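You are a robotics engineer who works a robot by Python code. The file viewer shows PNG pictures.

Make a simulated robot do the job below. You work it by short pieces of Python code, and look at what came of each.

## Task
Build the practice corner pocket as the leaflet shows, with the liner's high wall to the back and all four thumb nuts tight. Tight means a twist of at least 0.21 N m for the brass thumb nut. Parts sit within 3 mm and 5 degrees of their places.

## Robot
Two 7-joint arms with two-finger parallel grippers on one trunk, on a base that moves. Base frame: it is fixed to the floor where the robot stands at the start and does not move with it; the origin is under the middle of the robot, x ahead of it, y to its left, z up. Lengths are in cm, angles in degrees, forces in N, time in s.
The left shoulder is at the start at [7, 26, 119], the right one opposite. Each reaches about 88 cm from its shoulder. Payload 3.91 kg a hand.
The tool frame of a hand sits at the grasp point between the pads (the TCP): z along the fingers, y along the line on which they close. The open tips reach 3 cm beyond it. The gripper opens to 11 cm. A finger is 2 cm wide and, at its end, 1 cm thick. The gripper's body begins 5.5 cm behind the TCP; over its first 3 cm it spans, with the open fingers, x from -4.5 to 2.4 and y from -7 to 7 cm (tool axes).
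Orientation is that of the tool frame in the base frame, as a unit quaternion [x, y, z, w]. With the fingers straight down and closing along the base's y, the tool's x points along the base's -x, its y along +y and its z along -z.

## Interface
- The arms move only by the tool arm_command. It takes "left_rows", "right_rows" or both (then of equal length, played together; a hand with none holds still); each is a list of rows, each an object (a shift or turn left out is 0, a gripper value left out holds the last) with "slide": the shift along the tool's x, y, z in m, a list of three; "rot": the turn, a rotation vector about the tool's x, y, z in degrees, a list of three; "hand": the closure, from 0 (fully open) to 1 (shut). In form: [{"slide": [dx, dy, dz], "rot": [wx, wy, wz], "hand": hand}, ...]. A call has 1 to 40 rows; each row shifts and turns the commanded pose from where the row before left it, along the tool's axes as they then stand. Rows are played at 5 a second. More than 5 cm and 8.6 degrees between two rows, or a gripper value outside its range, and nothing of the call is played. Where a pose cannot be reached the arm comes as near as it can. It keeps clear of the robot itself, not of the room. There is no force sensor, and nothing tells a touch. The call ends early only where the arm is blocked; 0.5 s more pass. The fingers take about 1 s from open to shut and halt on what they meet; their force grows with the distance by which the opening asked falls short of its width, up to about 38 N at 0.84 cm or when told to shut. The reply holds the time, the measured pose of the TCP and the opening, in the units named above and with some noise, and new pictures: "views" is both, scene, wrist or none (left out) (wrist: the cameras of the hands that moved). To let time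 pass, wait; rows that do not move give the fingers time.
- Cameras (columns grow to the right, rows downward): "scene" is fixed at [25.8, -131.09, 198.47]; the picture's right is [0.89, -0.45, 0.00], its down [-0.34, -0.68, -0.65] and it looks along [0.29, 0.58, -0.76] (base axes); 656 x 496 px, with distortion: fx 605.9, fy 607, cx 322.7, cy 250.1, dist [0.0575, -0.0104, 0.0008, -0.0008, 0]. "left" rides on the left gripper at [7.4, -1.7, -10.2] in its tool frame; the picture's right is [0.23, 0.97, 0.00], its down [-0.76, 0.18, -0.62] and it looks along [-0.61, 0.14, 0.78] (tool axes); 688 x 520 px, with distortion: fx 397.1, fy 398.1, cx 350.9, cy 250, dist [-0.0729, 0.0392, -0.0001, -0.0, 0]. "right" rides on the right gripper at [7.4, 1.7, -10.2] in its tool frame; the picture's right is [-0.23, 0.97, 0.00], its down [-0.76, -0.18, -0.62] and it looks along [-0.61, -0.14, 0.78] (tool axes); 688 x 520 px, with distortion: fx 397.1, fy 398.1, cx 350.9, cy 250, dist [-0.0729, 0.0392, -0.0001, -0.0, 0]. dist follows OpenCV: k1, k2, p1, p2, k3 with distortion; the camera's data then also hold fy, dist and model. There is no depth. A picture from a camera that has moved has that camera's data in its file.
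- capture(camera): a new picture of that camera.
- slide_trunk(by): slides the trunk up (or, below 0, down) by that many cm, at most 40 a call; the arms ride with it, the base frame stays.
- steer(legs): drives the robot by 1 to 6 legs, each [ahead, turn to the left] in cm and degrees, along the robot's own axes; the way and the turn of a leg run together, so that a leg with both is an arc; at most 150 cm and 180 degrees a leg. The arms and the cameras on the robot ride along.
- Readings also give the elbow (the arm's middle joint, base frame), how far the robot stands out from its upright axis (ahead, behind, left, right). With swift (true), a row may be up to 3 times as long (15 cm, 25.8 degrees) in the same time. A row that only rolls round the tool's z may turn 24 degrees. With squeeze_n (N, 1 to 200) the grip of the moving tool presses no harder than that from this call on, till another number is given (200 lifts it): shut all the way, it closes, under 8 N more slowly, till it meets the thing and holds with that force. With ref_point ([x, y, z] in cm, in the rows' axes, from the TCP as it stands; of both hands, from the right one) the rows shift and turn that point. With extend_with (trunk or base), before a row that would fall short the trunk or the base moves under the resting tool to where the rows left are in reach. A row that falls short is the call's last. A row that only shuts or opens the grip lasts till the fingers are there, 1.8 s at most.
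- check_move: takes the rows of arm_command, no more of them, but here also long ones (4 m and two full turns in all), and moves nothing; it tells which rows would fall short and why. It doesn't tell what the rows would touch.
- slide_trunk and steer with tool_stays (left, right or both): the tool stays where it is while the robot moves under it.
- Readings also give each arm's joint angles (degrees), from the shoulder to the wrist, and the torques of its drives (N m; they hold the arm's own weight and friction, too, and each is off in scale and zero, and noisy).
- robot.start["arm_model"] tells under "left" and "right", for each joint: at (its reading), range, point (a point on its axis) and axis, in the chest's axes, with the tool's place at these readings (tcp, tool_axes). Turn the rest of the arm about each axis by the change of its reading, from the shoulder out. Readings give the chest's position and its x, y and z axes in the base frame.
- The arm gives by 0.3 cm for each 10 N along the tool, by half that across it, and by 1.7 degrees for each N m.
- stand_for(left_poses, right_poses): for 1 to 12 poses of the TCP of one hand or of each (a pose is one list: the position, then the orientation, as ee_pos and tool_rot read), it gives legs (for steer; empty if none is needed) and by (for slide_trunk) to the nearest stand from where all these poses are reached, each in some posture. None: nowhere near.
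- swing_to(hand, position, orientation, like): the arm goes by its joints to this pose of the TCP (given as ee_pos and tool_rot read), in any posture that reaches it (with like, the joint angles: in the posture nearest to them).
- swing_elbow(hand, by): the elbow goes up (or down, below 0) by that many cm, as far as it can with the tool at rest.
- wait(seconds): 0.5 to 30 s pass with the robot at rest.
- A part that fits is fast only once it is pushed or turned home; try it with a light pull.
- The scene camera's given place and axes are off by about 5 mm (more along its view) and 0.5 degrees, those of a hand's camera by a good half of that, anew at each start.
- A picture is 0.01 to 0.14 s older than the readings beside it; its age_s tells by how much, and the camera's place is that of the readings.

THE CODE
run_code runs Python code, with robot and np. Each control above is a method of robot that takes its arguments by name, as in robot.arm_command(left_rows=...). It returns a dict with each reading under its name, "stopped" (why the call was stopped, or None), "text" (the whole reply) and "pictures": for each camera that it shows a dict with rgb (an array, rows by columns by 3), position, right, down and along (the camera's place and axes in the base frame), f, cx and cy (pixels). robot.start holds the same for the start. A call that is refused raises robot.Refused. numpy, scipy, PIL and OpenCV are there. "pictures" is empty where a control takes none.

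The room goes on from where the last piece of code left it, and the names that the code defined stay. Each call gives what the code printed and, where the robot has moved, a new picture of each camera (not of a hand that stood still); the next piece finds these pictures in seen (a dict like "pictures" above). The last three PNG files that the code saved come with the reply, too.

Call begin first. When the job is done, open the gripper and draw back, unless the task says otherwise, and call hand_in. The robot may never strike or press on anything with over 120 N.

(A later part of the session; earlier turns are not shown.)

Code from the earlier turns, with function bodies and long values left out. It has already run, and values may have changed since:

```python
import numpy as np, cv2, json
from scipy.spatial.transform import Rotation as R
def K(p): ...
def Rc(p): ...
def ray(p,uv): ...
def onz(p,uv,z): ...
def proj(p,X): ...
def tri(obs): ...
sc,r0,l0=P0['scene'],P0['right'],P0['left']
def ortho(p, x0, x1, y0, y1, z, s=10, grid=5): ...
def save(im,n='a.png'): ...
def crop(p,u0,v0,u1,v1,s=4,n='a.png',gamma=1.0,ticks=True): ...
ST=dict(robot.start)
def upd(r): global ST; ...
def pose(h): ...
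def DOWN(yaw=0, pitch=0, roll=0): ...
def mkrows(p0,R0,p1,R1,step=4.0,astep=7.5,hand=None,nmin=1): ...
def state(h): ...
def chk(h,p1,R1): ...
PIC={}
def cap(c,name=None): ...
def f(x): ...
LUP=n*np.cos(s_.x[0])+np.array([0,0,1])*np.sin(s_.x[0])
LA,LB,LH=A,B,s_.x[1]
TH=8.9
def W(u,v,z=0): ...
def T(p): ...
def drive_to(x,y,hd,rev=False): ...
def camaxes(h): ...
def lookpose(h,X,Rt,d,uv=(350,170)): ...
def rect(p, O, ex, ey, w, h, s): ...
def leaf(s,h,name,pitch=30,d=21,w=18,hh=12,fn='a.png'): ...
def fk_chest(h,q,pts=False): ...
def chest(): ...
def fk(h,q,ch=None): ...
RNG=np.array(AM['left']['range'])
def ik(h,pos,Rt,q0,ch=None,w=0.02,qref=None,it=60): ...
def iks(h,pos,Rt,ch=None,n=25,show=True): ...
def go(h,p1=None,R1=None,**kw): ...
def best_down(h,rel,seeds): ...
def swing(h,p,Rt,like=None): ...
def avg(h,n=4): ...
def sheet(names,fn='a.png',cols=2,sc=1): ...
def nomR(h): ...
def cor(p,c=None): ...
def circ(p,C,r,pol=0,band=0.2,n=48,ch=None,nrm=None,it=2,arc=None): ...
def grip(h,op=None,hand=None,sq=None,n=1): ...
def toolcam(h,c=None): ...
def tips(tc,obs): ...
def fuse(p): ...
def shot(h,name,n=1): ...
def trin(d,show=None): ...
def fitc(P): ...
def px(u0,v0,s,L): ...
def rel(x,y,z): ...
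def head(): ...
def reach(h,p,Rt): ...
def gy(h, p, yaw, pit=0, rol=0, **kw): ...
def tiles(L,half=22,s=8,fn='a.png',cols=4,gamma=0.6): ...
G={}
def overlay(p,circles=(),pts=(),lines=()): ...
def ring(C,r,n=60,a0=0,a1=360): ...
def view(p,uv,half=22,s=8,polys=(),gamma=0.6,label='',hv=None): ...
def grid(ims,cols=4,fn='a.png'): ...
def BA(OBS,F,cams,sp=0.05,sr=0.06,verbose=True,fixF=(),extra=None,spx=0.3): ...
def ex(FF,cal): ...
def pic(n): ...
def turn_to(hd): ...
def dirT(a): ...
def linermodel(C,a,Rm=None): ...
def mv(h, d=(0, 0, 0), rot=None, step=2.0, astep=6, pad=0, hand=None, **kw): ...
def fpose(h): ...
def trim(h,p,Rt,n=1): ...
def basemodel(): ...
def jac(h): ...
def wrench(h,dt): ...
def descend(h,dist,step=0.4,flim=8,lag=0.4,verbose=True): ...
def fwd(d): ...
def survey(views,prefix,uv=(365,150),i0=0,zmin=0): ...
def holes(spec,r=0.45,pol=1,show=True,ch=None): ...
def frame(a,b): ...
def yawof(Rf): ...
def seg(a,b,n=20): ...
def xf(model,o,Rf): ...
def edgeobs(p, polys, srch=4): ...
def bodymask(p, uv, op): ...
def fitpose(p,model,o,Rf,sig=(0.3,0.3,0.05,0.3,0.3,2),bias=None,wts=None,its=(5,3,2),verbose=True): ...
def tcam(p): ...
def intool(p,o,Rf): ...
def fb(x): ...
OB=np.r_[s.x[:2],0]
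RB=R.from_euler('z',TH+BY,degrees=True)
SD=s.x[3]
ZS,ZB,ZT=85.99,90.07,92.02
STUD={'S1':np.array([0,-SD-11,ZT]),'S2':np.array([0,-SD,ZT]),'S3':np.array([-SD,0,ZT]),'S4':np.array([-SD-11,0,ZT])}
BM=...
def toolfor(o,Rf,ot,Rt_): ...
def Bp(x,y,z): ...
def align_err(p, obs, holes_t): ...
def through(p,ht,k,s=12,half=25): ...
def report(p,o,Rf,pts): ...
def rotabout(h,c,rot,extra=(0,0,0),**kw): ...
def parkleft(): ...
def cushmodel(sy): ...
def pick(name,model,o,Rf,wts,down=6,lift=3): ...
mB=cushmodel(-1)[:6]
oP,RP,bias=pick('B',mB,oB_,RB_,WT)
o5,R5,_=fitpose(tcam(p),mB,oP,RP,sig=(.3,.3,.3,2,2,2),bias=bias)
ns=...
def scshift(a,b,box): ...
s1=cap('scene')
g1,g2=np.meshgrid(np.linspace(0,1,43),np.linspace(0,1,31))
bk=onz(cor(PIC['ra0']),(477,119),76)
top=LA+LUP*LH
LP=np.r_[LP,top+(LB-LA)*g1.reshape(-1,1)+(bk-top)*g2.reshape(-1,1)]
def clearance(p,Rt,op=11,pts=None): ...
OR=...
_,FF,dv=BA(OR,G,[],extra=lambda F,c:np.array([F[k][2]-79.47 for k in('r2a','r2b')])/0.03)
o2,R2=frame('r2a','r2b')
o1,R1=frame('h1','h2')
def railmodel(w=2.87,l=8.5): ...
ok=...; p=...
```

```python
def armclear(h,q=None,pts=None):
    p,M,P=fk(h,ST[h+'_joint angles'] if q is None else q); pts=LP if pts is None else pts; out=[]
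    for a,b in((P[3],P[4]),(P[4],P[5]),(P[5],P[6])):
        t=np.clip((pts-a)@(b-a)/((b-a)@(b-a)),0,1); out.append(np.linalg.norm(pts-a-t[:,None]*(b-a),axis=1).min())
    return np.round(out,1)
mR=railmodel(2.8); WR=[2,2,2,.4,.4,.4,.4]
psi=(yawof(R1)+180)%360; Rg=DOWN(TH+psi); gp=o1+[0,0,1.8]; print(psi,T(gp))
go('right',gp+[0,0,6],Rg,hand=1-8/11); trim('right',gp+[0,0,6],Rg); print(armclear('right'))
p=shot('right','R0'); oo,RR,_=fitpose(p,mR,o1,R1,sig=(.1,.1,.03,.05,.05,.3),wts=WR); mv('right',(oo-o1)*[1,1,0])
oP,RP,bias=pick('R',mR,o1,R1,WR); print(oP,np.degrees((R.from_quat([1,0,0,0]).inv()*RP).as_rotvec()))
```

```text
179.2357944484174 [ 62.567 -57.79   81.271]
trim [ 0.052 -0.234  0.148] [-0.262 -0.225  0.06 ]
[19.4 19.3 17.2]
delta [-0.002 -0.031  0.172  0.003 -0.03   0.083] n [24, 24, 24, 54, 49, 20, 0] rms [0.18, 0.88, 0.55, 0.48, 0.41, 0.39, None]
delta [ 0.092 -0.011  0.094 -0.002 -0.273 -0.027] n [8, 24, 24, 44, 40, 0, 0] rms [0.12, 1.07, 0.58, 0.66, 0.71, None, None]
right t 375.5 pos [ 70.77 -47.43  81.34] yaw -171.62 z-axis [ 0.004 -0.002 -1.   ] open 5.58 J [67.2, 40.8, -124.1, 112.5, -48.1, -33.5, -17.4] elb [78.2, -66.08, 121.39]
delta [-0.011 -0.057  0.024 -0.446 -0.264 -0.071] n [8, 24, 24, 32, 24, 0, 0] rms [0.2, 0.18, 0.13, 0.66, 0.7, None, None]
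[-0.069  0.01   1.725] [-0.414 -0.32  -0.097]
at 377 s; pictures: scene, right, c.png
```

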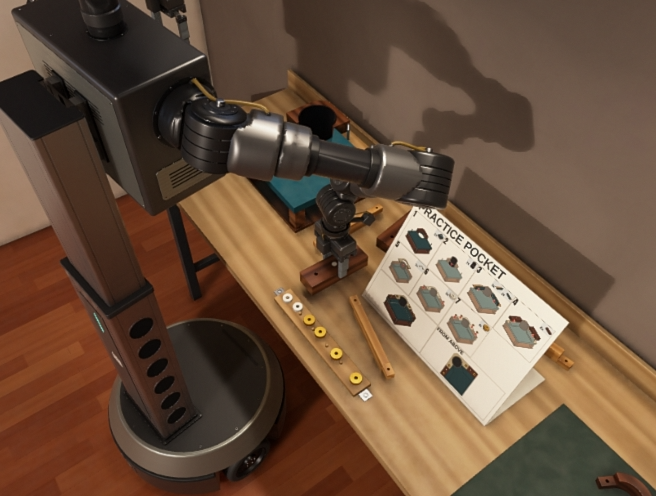

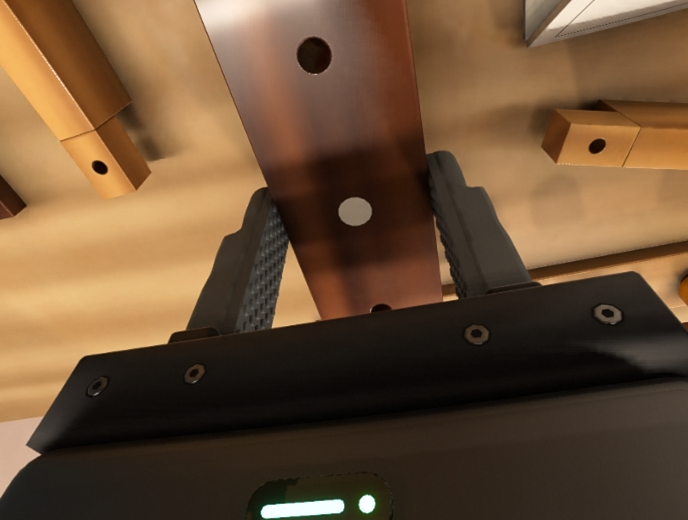

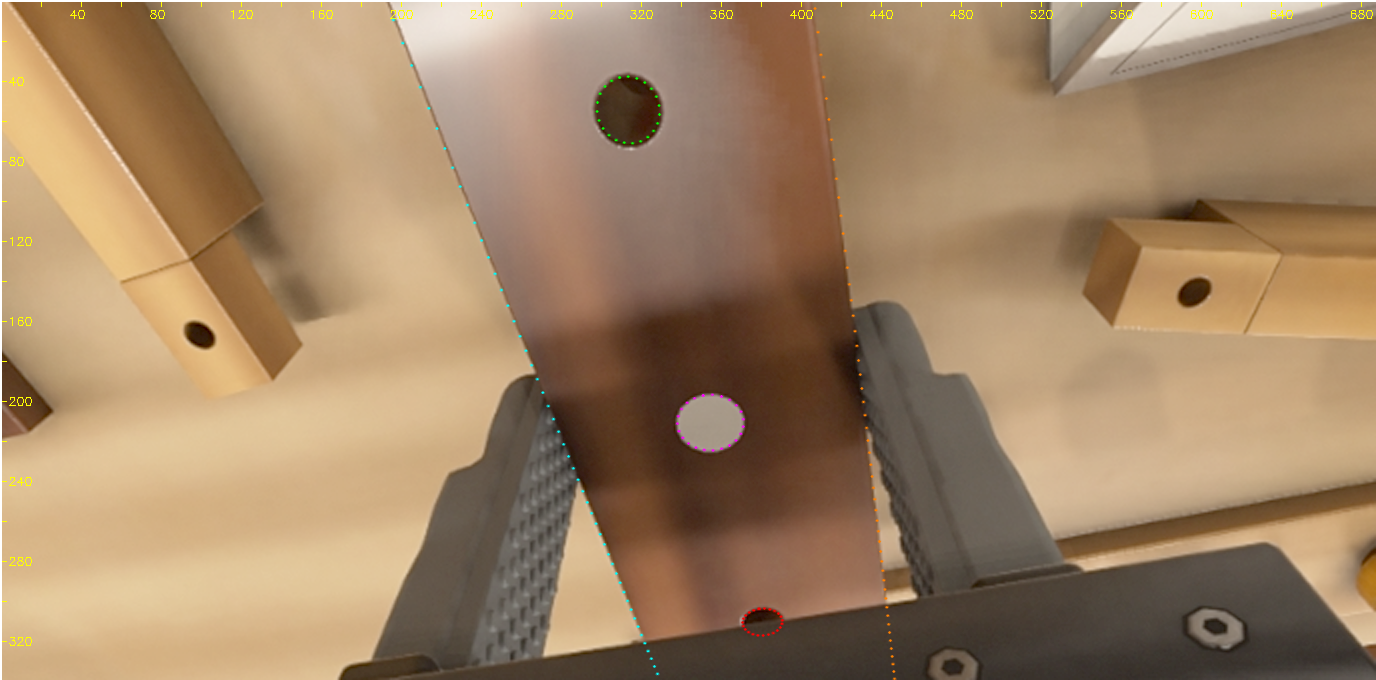

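```python
def railmodel(w=2.8,l=8.5): return [ring([-5.5,0,0],0.47,24),ring([5.5,0,0],0.47,24),ring([0,0,0.05],0.61,24),seg([-l,w,0],[l,w,0],60),seg([-l,-w,0],[l,-w,0],60),seg([-l,-w,0],[-l,w,0]),seg([l,-w,0],[l,w,0])]
mR=railmodel(); FLIP=R.from_quat([1,0,0,0])
oP,RP,bias=fitpose(tcam(PIC['R3']),mR,np.array([0,0,1.8]),FLIP,sig=(.2,.03,.1,.05,.25,.2),wts=WR); print(oP)
go('right',W(62,-57,101),step=3); gy('right',rel(44,-20,103),179); turn_to(30)
Rgoal=RB; ogoal=Bp(-SD-5.5,0,ZT+3.5+0.5)
tp,Rt=toolfor(ogoal+RB.apply([0,-9,0]),Rgoal,oP,RP); print(T(tp),reach('right',tp,Rt),reach('right',tp+W(0,9,-5),Rt))
go('right',tp+[0,0,3],Rt); go('right',tp,Rt,step=2); trim('right',tp,Rt)
p=shot('right','R4'); fitpose(tcam(p),mR,oP,RP,sig=(.3,.3,.1,1,1,2),bias=bias)
save(view(p,(344,170),344,2,xf(BM.values(),OB,RB),hv=170)); grid([view(p,proj(p,Bp(*STUD[k]))[0],20,10,[xf([BM[k]],OB,RB)[0]],label=k) for k in('S3','S4')],2,'b.png'); print([proj(p,Bp(*STUD[k]))[0] for k in('S3','S4')])
```

```text
delta [-0.093 -0.008  0.028  0.006  0.199 -0.007] n [8, 24, 24, 32, 24, 0, 0] rms [0.13, 0.67, 0.56, 0.6, 0.67, None, None]
[-0.093  0.008  1.772]
base [ 25.789 -33.493] 30.200000000000003
[ 72.148 -20.374  97.793] (array([  91.,   15., -115.,  105.,  -66.,   -5.,   30.]), np.float64(0.0), 18) (array([  83.,    2., -112.,   80.,  -67.,   -3.,   20.]), np.float64(0.0), 17)
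trim [0.006 0.145 0.299] [ 0.362 -0.111 -0.095]
delta [ 0.008 -0.001  0.008 -0.086  0.058  0.018] n [8, 24, 24, 32, 24, 0, 0] rms [0.09, 0.57, 0.14, 0.5, 0.69, None, None]
[array([114.995,  86.005]), array([224.102, 278.697])]
at 385 s; pictures: scene, right, left, a.png, b.png
```

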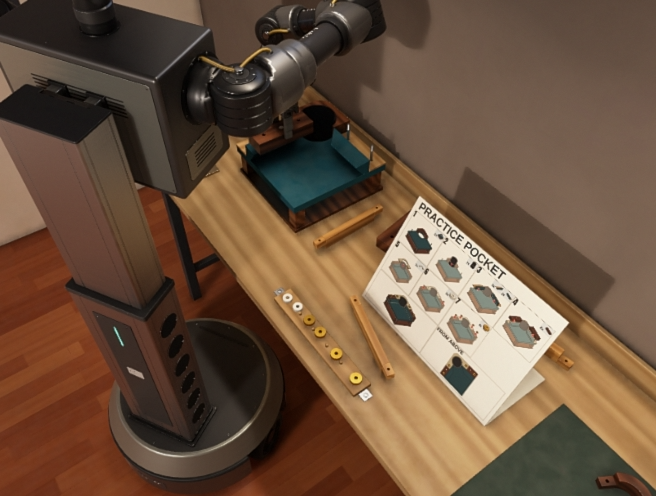

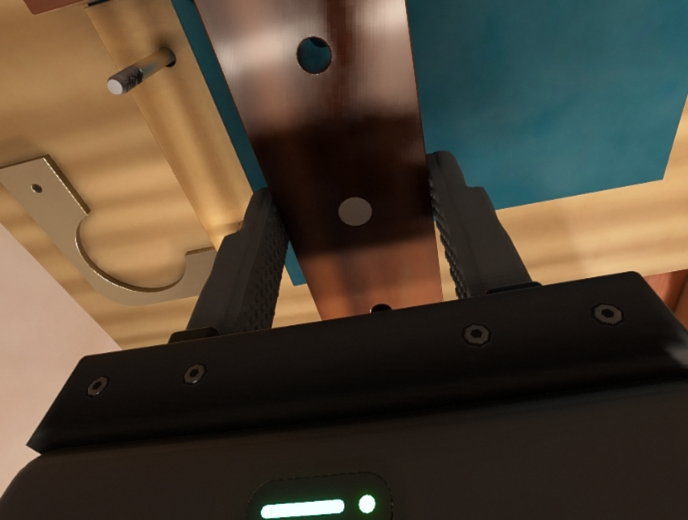

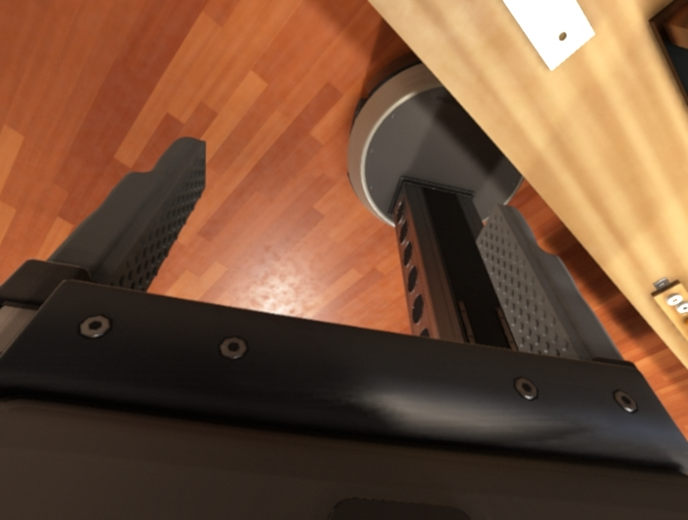

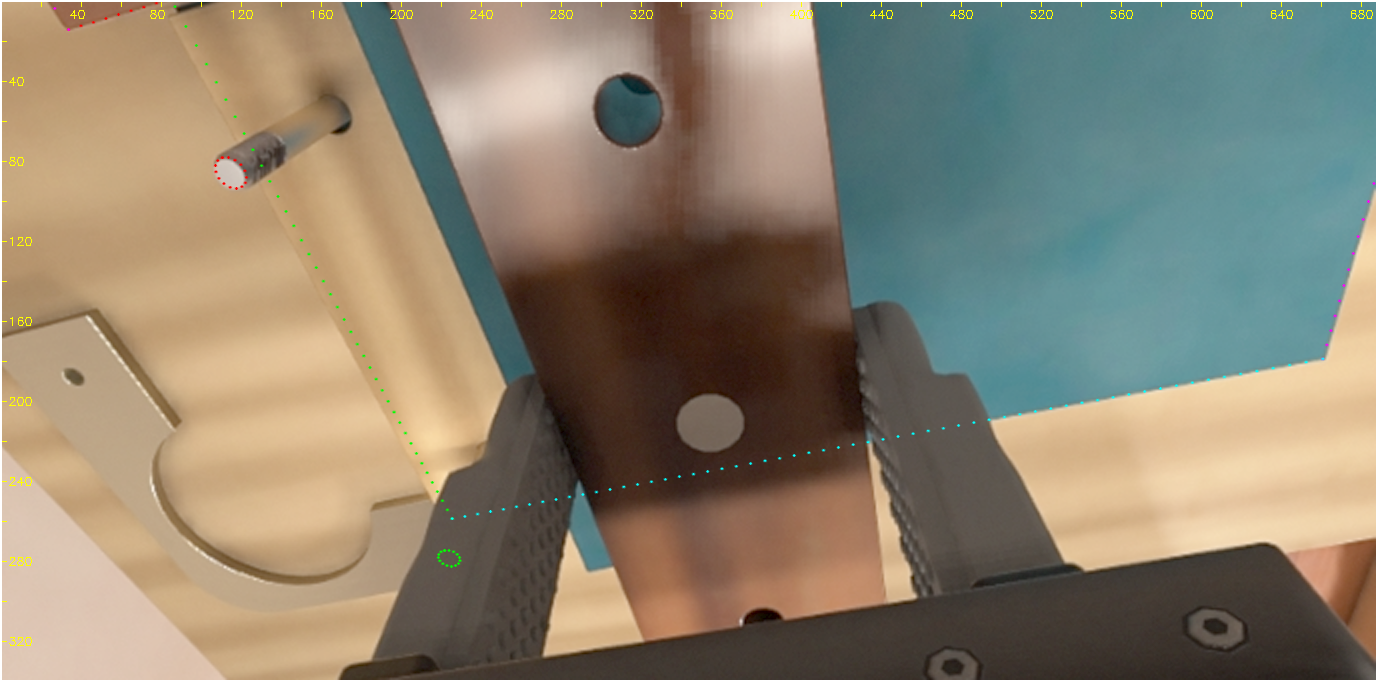

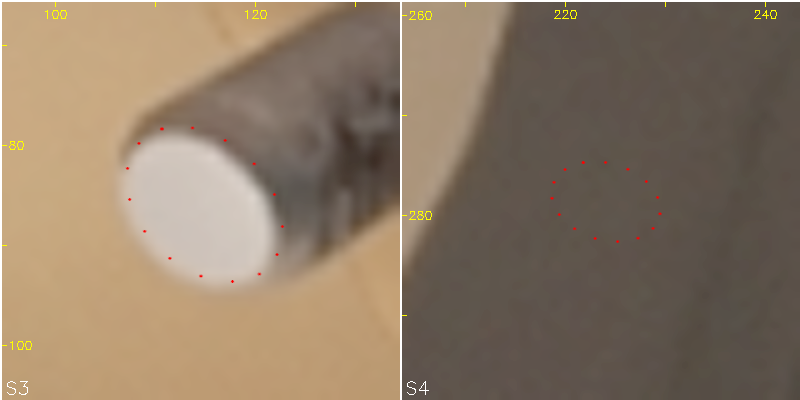

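```python
def basefit(p,keys,verbose=True,mask=None):
    # refine the camera's pose against the base model; returns the picture with the corrected tool pose
    c=p['tp']; model=[RB.apply(BM[k])+OB-c for k in keys]
    if mask is not None:
        model=[m[~mask(proj(p,m+c))] for m in model]; model=[m for m in model if len(m)>3]
    o,Rd,_=fitpose(p,model,c,R.identity(),sig=(.07,.07,.07,.08,.08,.1),wts=[1.5 if len(m)==16 else 0.4 for m in model],its=(4,3,2),verbose=verbose)
    q=dict(p); Ri=Rd.inv(); f=lambda X:Ri.apply(X-o)+c
    q['tp']=f(p['tp']);q['position']=f(p['position']);q['tR']=Ri*p['tR']; q['right'],q['down'],q['along']=(Ri.as_matrix()@Rc(p)).T
    return q
def heldmask(pts_t):
    hull=cv2.convexHull(proj(toolcam('right'),pts_t).astype('f4'))
    return lambda uv:np.array([cv2.pointPolygonTest(hull,(float(a),float(b)),True)>-4 for a,b in uv])
RM=heldmask([[x,y,z] for x in(-8.5,7.5) for y in(-2.8,2.8) for z in(1.8,5.3)])
def moveto_part(q,og,Rg,extra=(0,0,0),**kw):
    tp,Rt=toolfor(og,Rg,oP,RP); d=tp-q['tp']+np.array(extra); rot=Rt*q['tR'].inv(); print('move',T(d),np.degrees(T(rot.as_rotvec()))); return mv('right',d,rot,pad=1,**kw)
q=basefit(p,['front','right','bkL','S3'],mask=RM); report(q,oP,RP,[[5.5,0,-3.5],[-5.5,0,-3.5]])
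moveto_part(q,ogoal,Rgoal,RB.apply([-0.02,0.02,0]),step=2)
p=shot('right','R5'); report(p,oP,RP,[[5.5,0,-3.5],[-5.5,0,-3.5]]); q=basefit(p,['front','right','bkL'],mask=RM); report(q,oP,RP,[[5.5,0,-3.5],[-5.5,0,-3.5]])
HT=[oP+RP.apply([5.5,0,0]),oP+RP.apply([-5.5,0,0])]
def through(p,ht,k,s=12,half=25,th=3.5):
    H=p['tp']+p['tR'].apply(ht); Hb=H+(p['tR']*RP).apply([0,0,-th]); print('hole bottom - stud',RB.inv().apply(Hb-Bp(*STUD[k])))
    return view(p,proj(p,H)[0],half,s,[ring(Hb,0.47,30),ring(np.r_[Hb[:2],ZT],0.31,30),ring(Bp(*STUD[k]),0.31,12)],label=k,gamma=0.45)
save(through(q,HT[0],'S3'),'b.png'); save(view(q,(344,170),344,2,xf(BM.values(),OB,RB),hv=170))
```

```text
delta [-0.    -0.     0.058 -0.02  -0.02   0.088] n [19, 10, 7, 16] rms [0.11, 0.17, 0.39, 0.24]
part in base frame: [array([-13.624,  -8.913,  92.739]), array([-24.624,  -8.86 ,  92.734])] up axis (deg) [-0.026 -0.181]
move [ 0.137  8.922 -0.216] [-0.181  0.028  0.277]
part in base frame: [array([-13.719,  -0.028,  92.571]), array([-24.719,  -0.083,  92.591])] up axis (deg) [0.104 0.014]
delta [-0.007 -0.001  0.005 -0.002  0.003 -0.003] n [20, 0, 0] rms [0.07, None, None]
part in base frame: [array([-13.711,  -0.028,  92.566]), array([-24.711,  -0.083,  92.586])] up axis (deg) [0.102 0.013]
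hole bottom - stud [-0.102 -0.028  0.546]
at 387 s; pictures: scene, right, b.png, a.png
```

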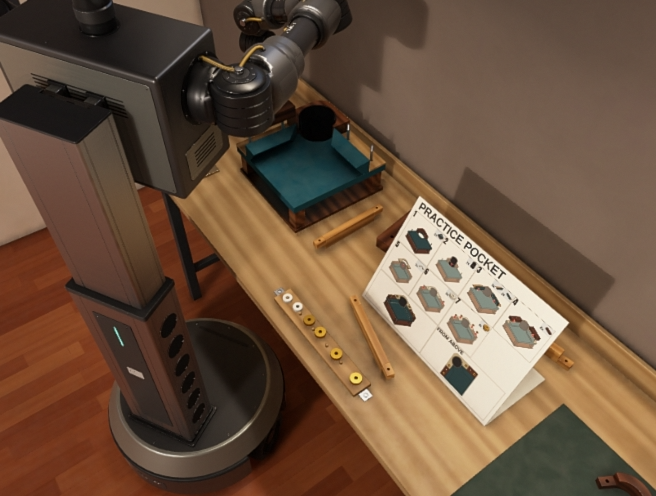

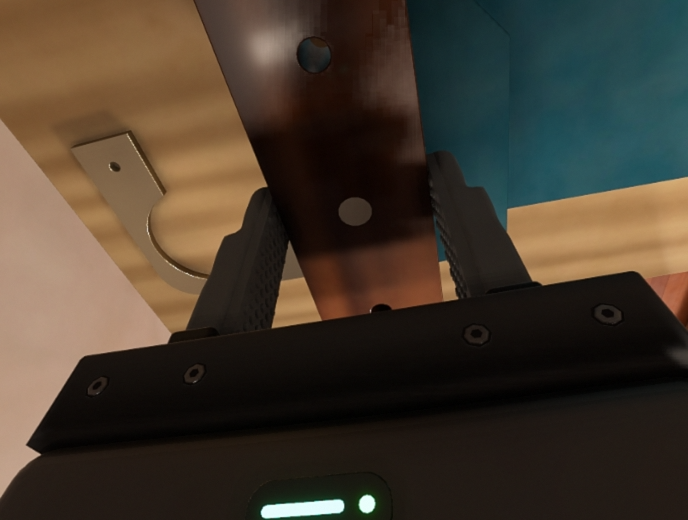

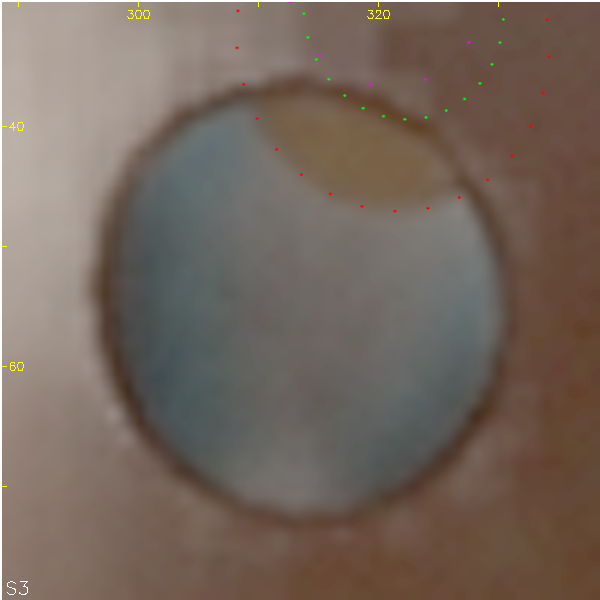

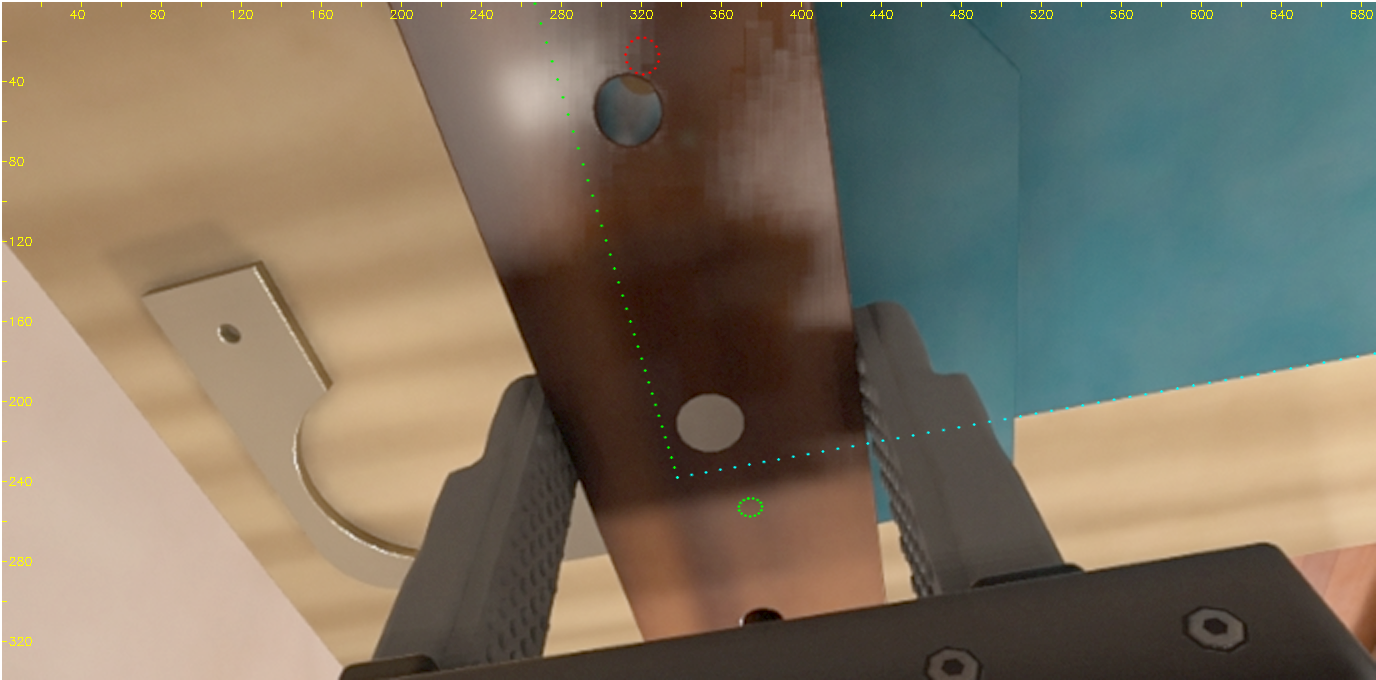

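```python
moveto_part(q,Bp(-SD-5.5,0,ZT+3.5+0.3),Rgoal,RB.apply([-0.02,0.01,0]))
p=shot('right','R6'); q=basefit(p,['front'],mask=RM); report(q,oP,RP,[[5.5,0,-3.5],[-5.5,0,-3.5]])
ok=descend('right',1.2,0.15,flim=4)
p=shot('right','R7'); q=basefit(p,['front'],mask=RM); o5,R5,_=fitpose(tcam(p),mR,oP,RP,sig=(.3,.3,.1,1,1,2),bias=bias); report(q,o5,R5,[[5.5,0,-3.5],[-5.5,0,-3.5]]); save(through(q,HT[0],'S3'),'b.png')
```

```text
move [ 0.074  0.063 -0.256] [ 0.011 -0.102 -0.286]
delta [ 0.072  0.007 -0.044  0.015 -0.019  0.027] n [20] rms [0.1]
part in base frame: [array([-13.635,   0.138,  92.228]), array([-24.635,   0.09 ,  92.254])] up axis (deg) [0.134 0.009]
  z 97.44 lag 0.12 uv [ 72.233 -11.373] F [0. 0. 0.]
  z 97.25 lag 0.08 uv [ 72.371 -11.409] F [ 0.2 -1.4  0.2]
  z 97.13 lag 0.11 uv [ 72.242 -11.435] F [-0.2  0.   0.4]
  z 97.00 lag 0.13 uv [ 72.296 -11.418] F [ 0.6 -0.9  0.1]
  z 96.77 lag 0.05 uv [ 72.316 -11.429] F [ 0.6 -0.1 -1.2]
  z 96.67 lag 0.10 uv [ 72.385 -11.402] F [ 0.9 -1.3 -0. ]
  z 96.54 lag 0.12 uv [ 72.354 -11.425] F [ 0.3 -3.  -0.5]
  z 96.37 lag 0.11 uv [ 72.339 -11.454] F [-0.2 -1.9  0.7]
delta [-0.003 -0.     0.003 -0.003  0.001 -0.006] n [18] rms [0.08]
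delta [ 0.032  0.003  0.04  -0.66  -0.091  0.139] n [8, 24, 24, 32, 23, 0, 0] rms [0.15, 0.51, 0.25, 0.65, 1.11, None, None]
part in base frame: [array([-13.504,  -0.097,  91.171]), array([-24.504,  -0.138,  91.109])] up axis (deg) [-0.322  0.857]
hole bottom - stud [ 0.068 -0.073 -0.899]
at 393 s; pictures: scene, right, b.png
```

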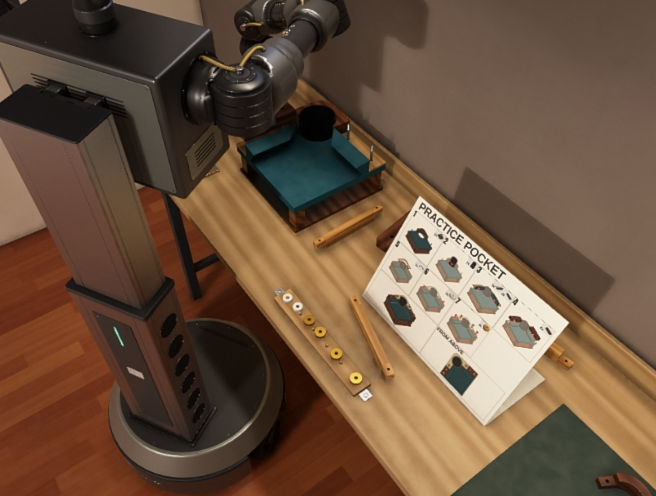

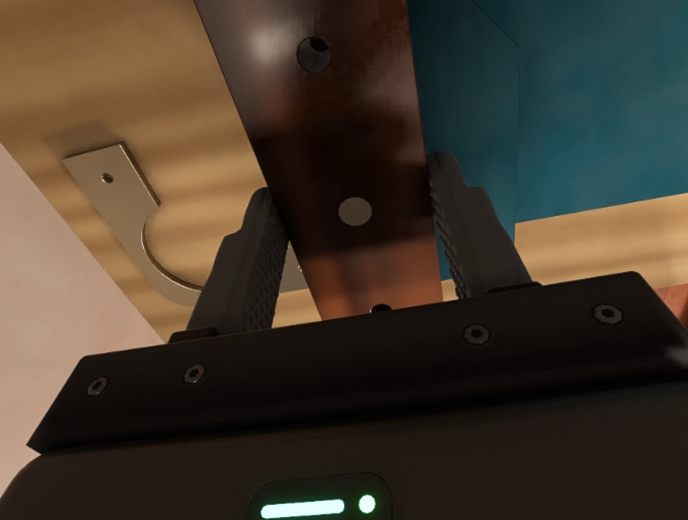

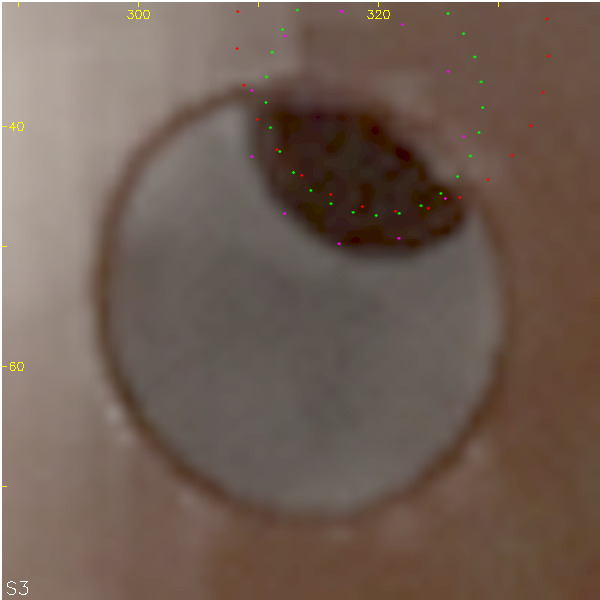

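```python
mv('right',RB.apply([-0.15,0.1,0]),pad=1); p=shot('right','R8'); q=basefit(p,['front'],mask=RM); report(q,oP,RP,[[5.5,0,-3.5],[-5.5,0,-3.5]])
ok=descend('right',1.6,0.2,flim=4)
if ok: ok=descend('right',fpose('right')[0][2]-93.4,0.3,flim=4)
p=shot('right','R9'); q=basefit(p,['front'],mask=RM); o5,R5,_=fitpose(tcam(p),mR,oP,RP,sig=(.3,.1,.1,.1,1,.2),bias=bias); report(q,o5,R5,[[5.5,0,-3.5],[-5.5,0,-3.5]])
```

```text
delta [ 0.05   0.006 -0.035  0.013 -0.014  0.023] n [18] rms [0.08]
part in base frame: [array([-13.714,  -0.095,  91.062]), array([-24.714,  -0.136,  90.99 ])] up axis (deg) [-0.374  0.205]
  z 96.20 lag 0.14 uv [ 72.112 -11.303] F [0. 0. 0.]
  z 95.88 lag 0.02 uv [ 72.153 -11.438] F [ 0.5 -1.   0. ]
  z 95.70 lag 0.04 uv [ 72.204 -11.32 ] F [-0.5  0.  -0.9]
  z 95.51 lag 0.05 uv [ 72.194 -11.294] F [ 0.5 -0.3 -1.5]
  z 95.39 lag 0.12 uv [ 72.275 -11.325] F [ 0.2 -0.6  0.2]
  z 95.22 lag 0.15 uv [ 72.199 -11.234] F [ 2.   1.2 -0.6]
  z 95.00 lag 0.14 uv [ 72.212 -11.333] F [ 2.3  0.4 -1.4]
  z 94.81 lag 0.14 uv [ 72.239 -11.29 ] F [1.9 1.3 0.4]
  z 94.45 lag -0.08 uv [ 72.246 -11.318] F [0. 0. 0.]
  z 94.23 lag -0.02 uv [ 72.222 -11.294] F [-0.3  1.9 -0.2]
  z 93.94 lag -0.03 uv [ 72.15 -11.35] F [ 0.8 -1.3  0.8]
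  z 93.61 lag -0.07 uv [ 72.246 -11.355] F [1.8 2.6 0.1]
  z 93.35 lag -0.05 uv [ 72.231 -11.279] F [ 0.3  1.9 -0.2]
delta [ 0.042  0.005 -0.036  0.013 -0.011  0.019] n [15] rms [0.09]
delta [ 0.028 -0.007  0.037 -0.025 -0.273 -0.055] n [8, 24, 24, 32, 23, 0, 0] rms [0.62, 0.68, 0.16, 0.71, 0.73, None, None]
part in base frame: [array([-13.633,   0.08 ,  88.196]), array([-24.632,   0.048,  88.076])] up axis (deg) [-0.624  0.279]
at 402 s; pictures: scene, right
```

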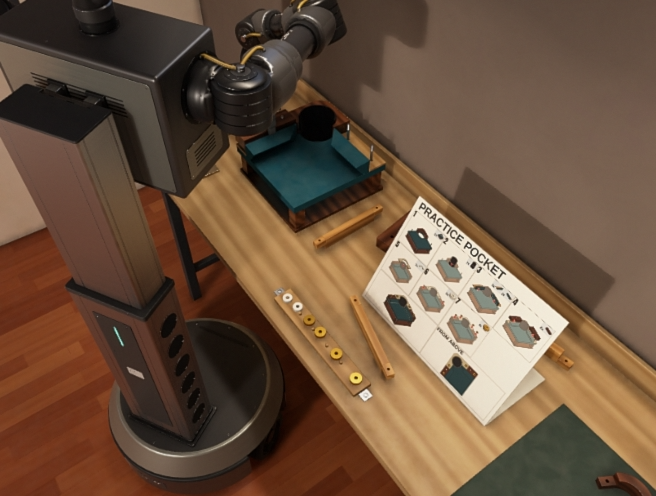

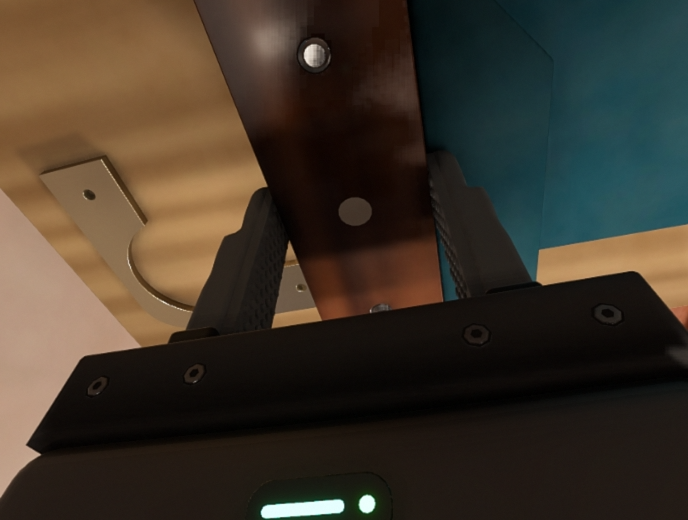

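```python
def release(h,w,to=None):
    upd(robot.arm_command(**{h+'_rows':[{'hand':1-o/11} for o in(w-0.5,w-0.3,w-0.15,w,w+0.1,w+0.2,w+0.4,w+0.7,to or w+1.2,to or w+1.2)]}))
release('right',5.6); p=shot('right','R10')
mv('right',[0,0,7]); p2=shot('right','R11')
for q in(p,p2):
    o,Rf,_=fitpose(q,mR[2:5],Bp(-SD-5.5,0,90.1),RB,sig=(.1,.1,.5,.5,.5,.3),wts=[2,.4,.4],its=(8,4,2)); print(RB.inv().apply(o-OB))
grid([view(q,(344,170),344,2,xf(mR,Bp(-SD-5.5,0,90.1),RB)+xf([BM['bkL'],BM['bkLo'],BM['S3'],BM['S4']],OB,RB),hv=170) for q in(p,p2)],1)
```

```text
delta [ 0.038 -0.068  0.164 -0.367  0.722  0.325] n [24, 48, 44] rms [0.25, 0.48, 0.26]
[-19.071  -0.068  90.264]
delta [ 0.037 -0.084  0.164 -0.424  1.287  0.138] n [24, 51, 47] rms [0.3, 0.41, 0.3]
[-19.072  -0.084  90.264]
at 407 s; pictures: scene, right, a.png
```

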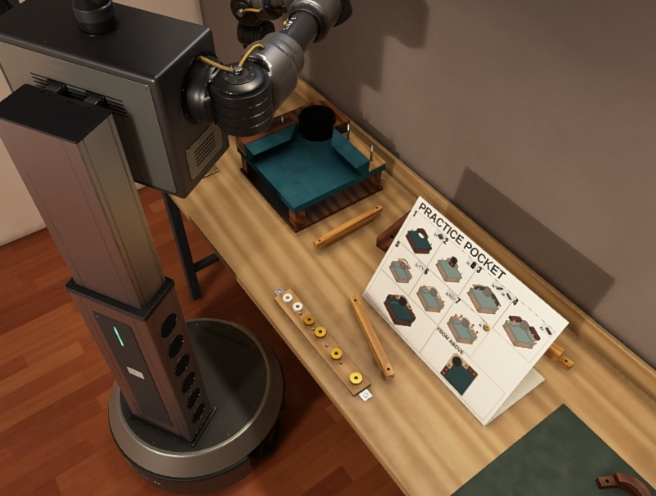

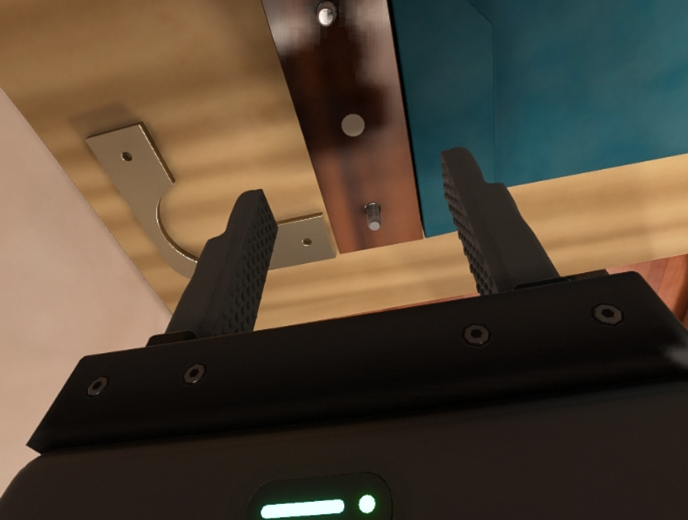

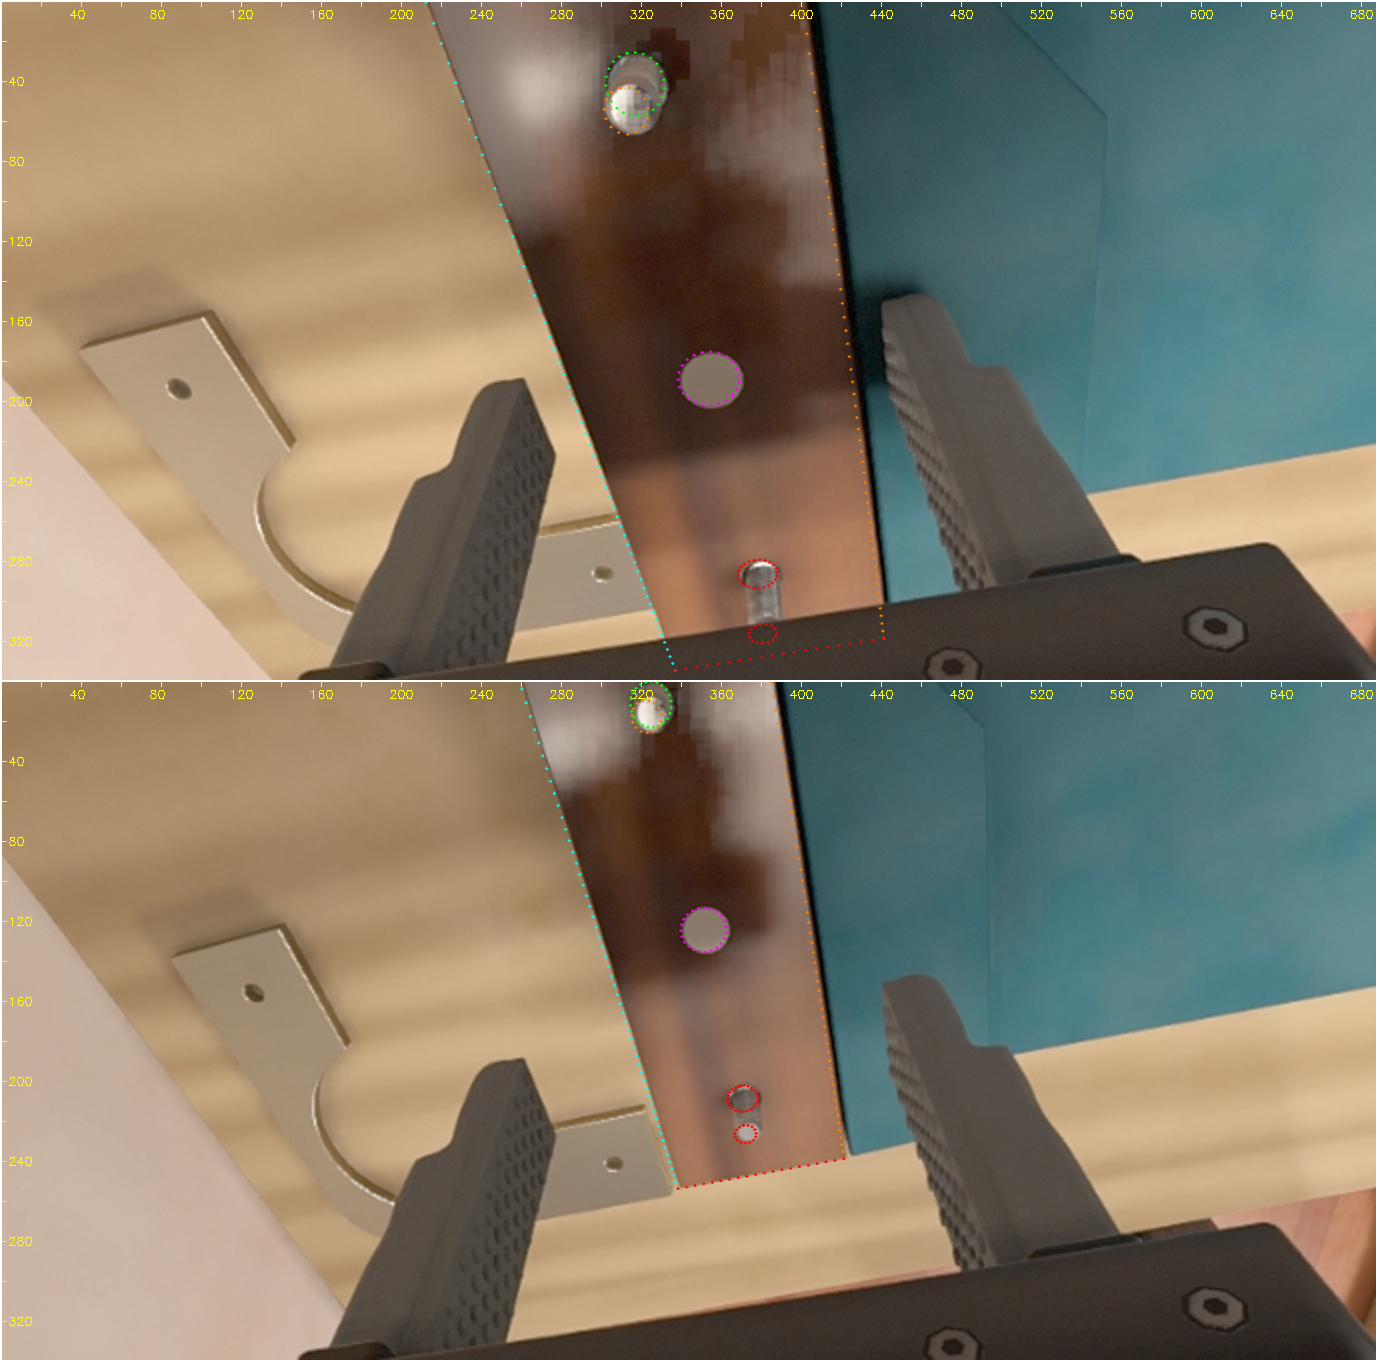

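```python
gy('right',rel(48,-15,112),90,hand=1-7.6/11); turn_to(8); state('right')
psi=yawof(R2); Rg=DOWN(TH+psi); gp=o2+[0,0,1.8]
gy('right',W(85,-50,108),psi); go('right',gp+[0,0,18],Rg); state('right'); print(armclear('right'),clearance(*pose('right'),7.6))
q,e,m=ik('right',gp,Rg,ST['right_joint angles'],qref=np.array(ST['right_joint angles'])); print(q,e,m,armclear('right',q))
```

```text
base [ 26.285 -33.49 ] 7.700000000000001
right t 411.9 pos [ 81.06 -29.51 112.  ] yaw 76.51 z-axis [-0.002  0.006 -1.   ] open 7.59 J [109.3, 20.6, -111.1, 112.6, -70.0, 11.3, 120.9] elb [81.73, -52.12, 145.72]
SHORT by 1.02 cm 22.3 deg
right hand out of reach, approached as far as the arm can: row 19 (row 19: joint 3, 7 at its end (1 is at the shoulder); short by 0.4 cm and 7.0 degrees)
right joints allow a turn about the tool's z of: [360.0, 0.0]
SHORT by 11.77 cm 22.3 deg
right hand out of reach, approached as far as the arm can: row 1 (row 1: joint 3, 7 at its end (1 is at the shoulder); short by 3.8 cm and 7.0 degrees)
right joints allow a turn about the tool's z of: [360.0, 0.0]
right t 421.4 pos [ 90.84 -35.75 108.19] yaw -3.09 z-axis [ 0.002 -0.004 -1.   ] open 7.59 J [118.7, 16.8, -146.6, 99.3, -39.8, 20.3, -172.5] elb [80.16, -51.07, 150.2]
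[36.9 30.7 26.3] [11.7 15.7 19.2 21. ]
[  88.662   10.963 -147.      66.961  -12.892   26.246 -172.   ] 36.564357635543345 0.0 [22.2 21.9 22.3]
at 421 s; pictures: scene, right, left
```

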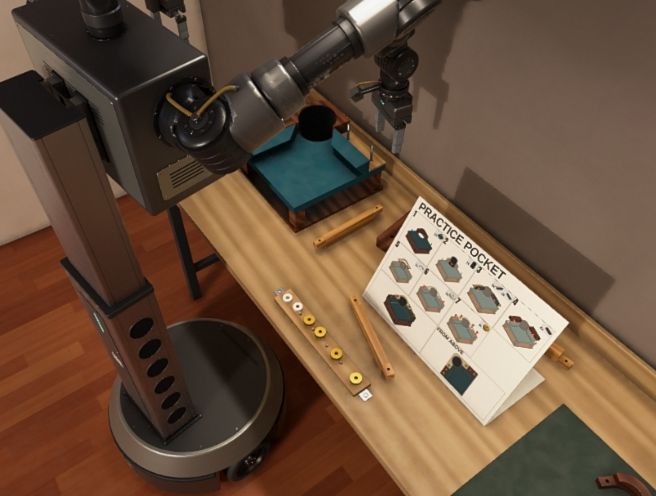

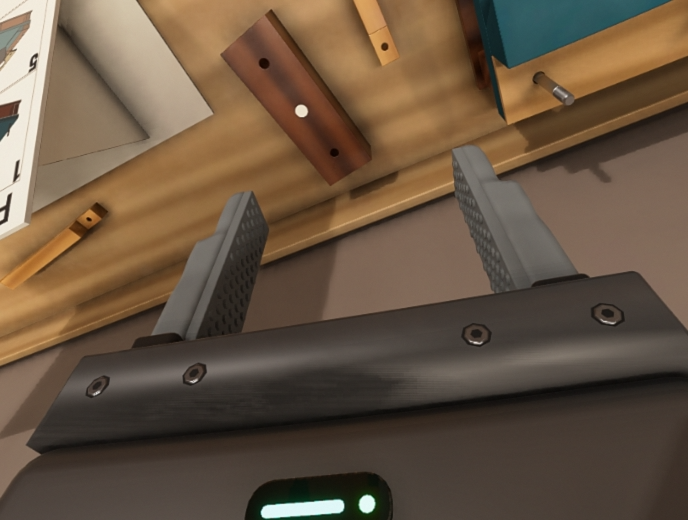

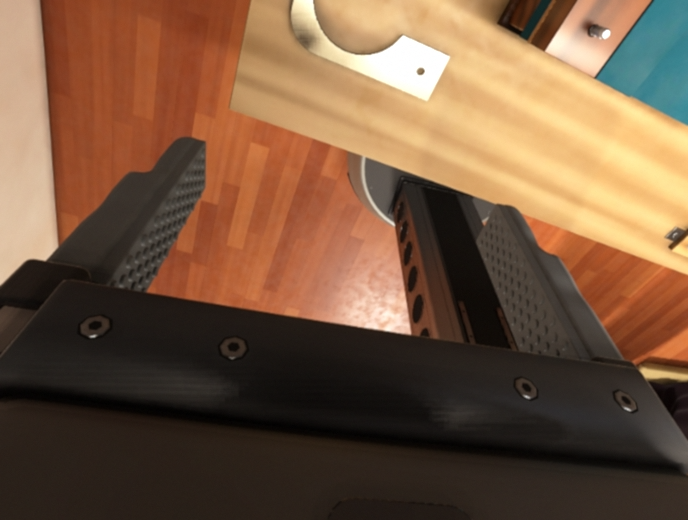

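```python
def yaw_now(h):
    M=pose(h)[1].as_matrix(); return np.degrees(np.arctan2(M[1,1],M[0,1]))-90
def gy(h,p,yaw,pit=0,rol=0,**kw):
    p0,R0=pose(h); p=np.array(p,float); y0=yaw_now(h); d=(TH+yaw-y0+180)%360-180; q0=np.array(ST[h+'_joint angles'])
    old=RNG.copy(); RNG[6]=[-2000,2000]; q,e,m=ik(h,p,DOWN(y0,pit,rol),q0,qref=q0); RNG[:]=old
    sg=-1 if h=='right' else 1
    c=[x for x in(d,d-360,d+360)]; c.sort(key=lambda x:max(abs(q[6]+sg*x)-160,0)*100+abs(x)); d=c[0]
    n=int(np.ceil(abs(d)/140)) or 1
    for i in range(1,n+1):
        r=go(h,p0+(p-p0)*i/n,DOWN(y0+d*i/n,pit*i/n,rol*i/n),**kw)
        if r.get('short'): raise RuntimeError('fell short')
    return r
go('right',W(84,-49.5,109),DOWN(TH-40)); gy('right',W(86,-53,108),psi); state('right')
go('right',gp+[0,0,18],Rg); state('right'); print(armclear('right'),clearance(*pose('right'),7.6))
q,e,m=ik('right',gp,Rg,ST['right_joint angles'],qref=np.array(ST['right_joint angles'])); print(q,e,m,armclear('right',q))
```

```text
right t 432.1 pos [ 93.2  -38.87 107.99] yaw 19.23 z-axis [ 0.002 -0.002 -1.   ] open 7.59 J [102.7, 31.3, -114.3, 91.2, -72.2, 10.3, 146.7] elb [82.45, -58.99, 141.18]
right t 433.2 pos [ 94.97 -42.38  99.13] yaw 19.34 z-axis [ 0.    -0.002 -1.   ] open 7.59 J [93.8, 32.7, -118.2, 83.5, -64.4, 6.0, 138.7] elb [82.54, -59.94, 135.57]
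[26.8 20.1 16. ] [6.7 6.8 7.5 8.2]
[  73.816   23.128 -123.562   58.77   -48.04     5.931  129.994] 3.692088357856443e-14 23.437892623781735 [12.7 11.6 11.2]
at 433 s; pictures: scene, right
```

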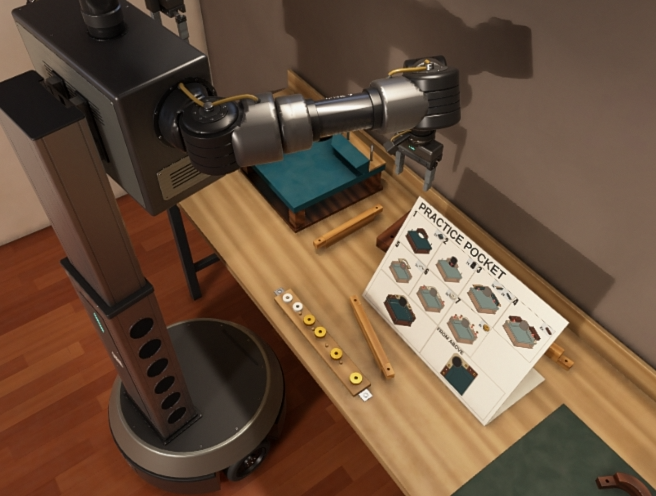

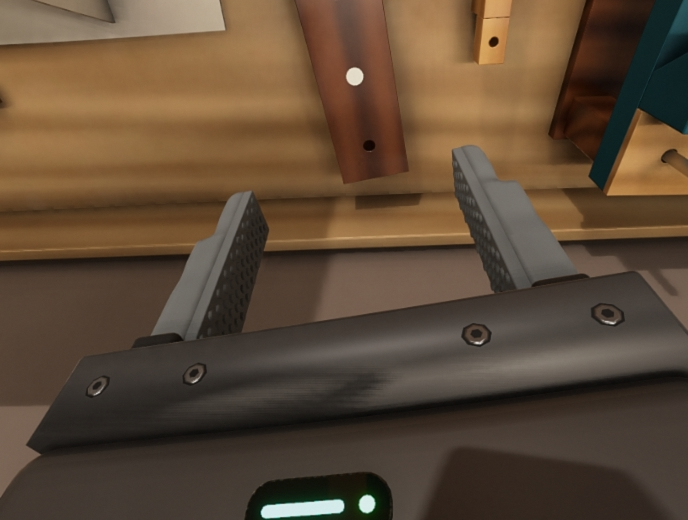

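```python
R2f=R2*R.from_euler('z',180,degrees=True)
go('right',gp+[0,0,6],Rg,step=3); trim('right',gp+[0,0,6],Rg); print(armclear('right'))
p=shot('right','Q0'); oo,RR,_=fitpose(p,mR,o2,R2f,sig=(.1,.1,.03,.05,.05,.3),wts=WR); d=oo+[0,0,7.8]-p['tp']; print(T(d)); mv('right',d)
oP,RP,bias=pick('Q',mR,o2,R2f,WR)
oP,RP,bias=fitpose(tcam(PIC['Q3']),mR,np.array([0,0,1.8]),FLIP,sig=(.2,.03,.1,.05,.25,.2),wts=WR); print(oP)
```

```text
trim [ 0.08  -0.062 -0.151] [-0.191  0.243 -0.132]
[16.9 12.7 11.7]
delta [-0.052 -0.029 -0.001  0.006 -0.079 -0.049] n [24, 24, 24, 53, 49, 20, 0] rms [0.29, 0.46, 0.47, 0.4, 0.45, 0.43, None]
[-0.061 -0.027  0.064]
delta [ 0.011 -0.097  0.036  0.023 -0.104 -0.094] n [8, 24, 24, 44, 39, 0, 0] rms [0.07, 0.69, 0.52, 0.17, 0.26, None, None]
right t 438.8 pos [ 94.9  -42.31  81.21] yaw 19.45 z-axis [-0.001 -0.004 -1.   ] open 5.57 J [73.3, 23.3, -122.3, 58.5, -49.0, 5.3, 129.0] elb [81.61, -54.57, 122.82]
delta [ 0.019  0.064 -0.005  0.077  0.039  0.056] n [8, 24, 24, 32, 23, 0, 0] rms [0.13, 0.4, 0.05, 0.43, 0.3, None, None]
delta [ 0.009 -0.012  0.136  0.007 -0.012 -0.25 ] n [8, 24, 24, 32, 23, 0, 0] rms [0.12, 0.74, 0.48, 0.38, 0.35, None, None]
[0.009 0.012 1.664]
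at 440 s; pictures: scene, right, c.png
```

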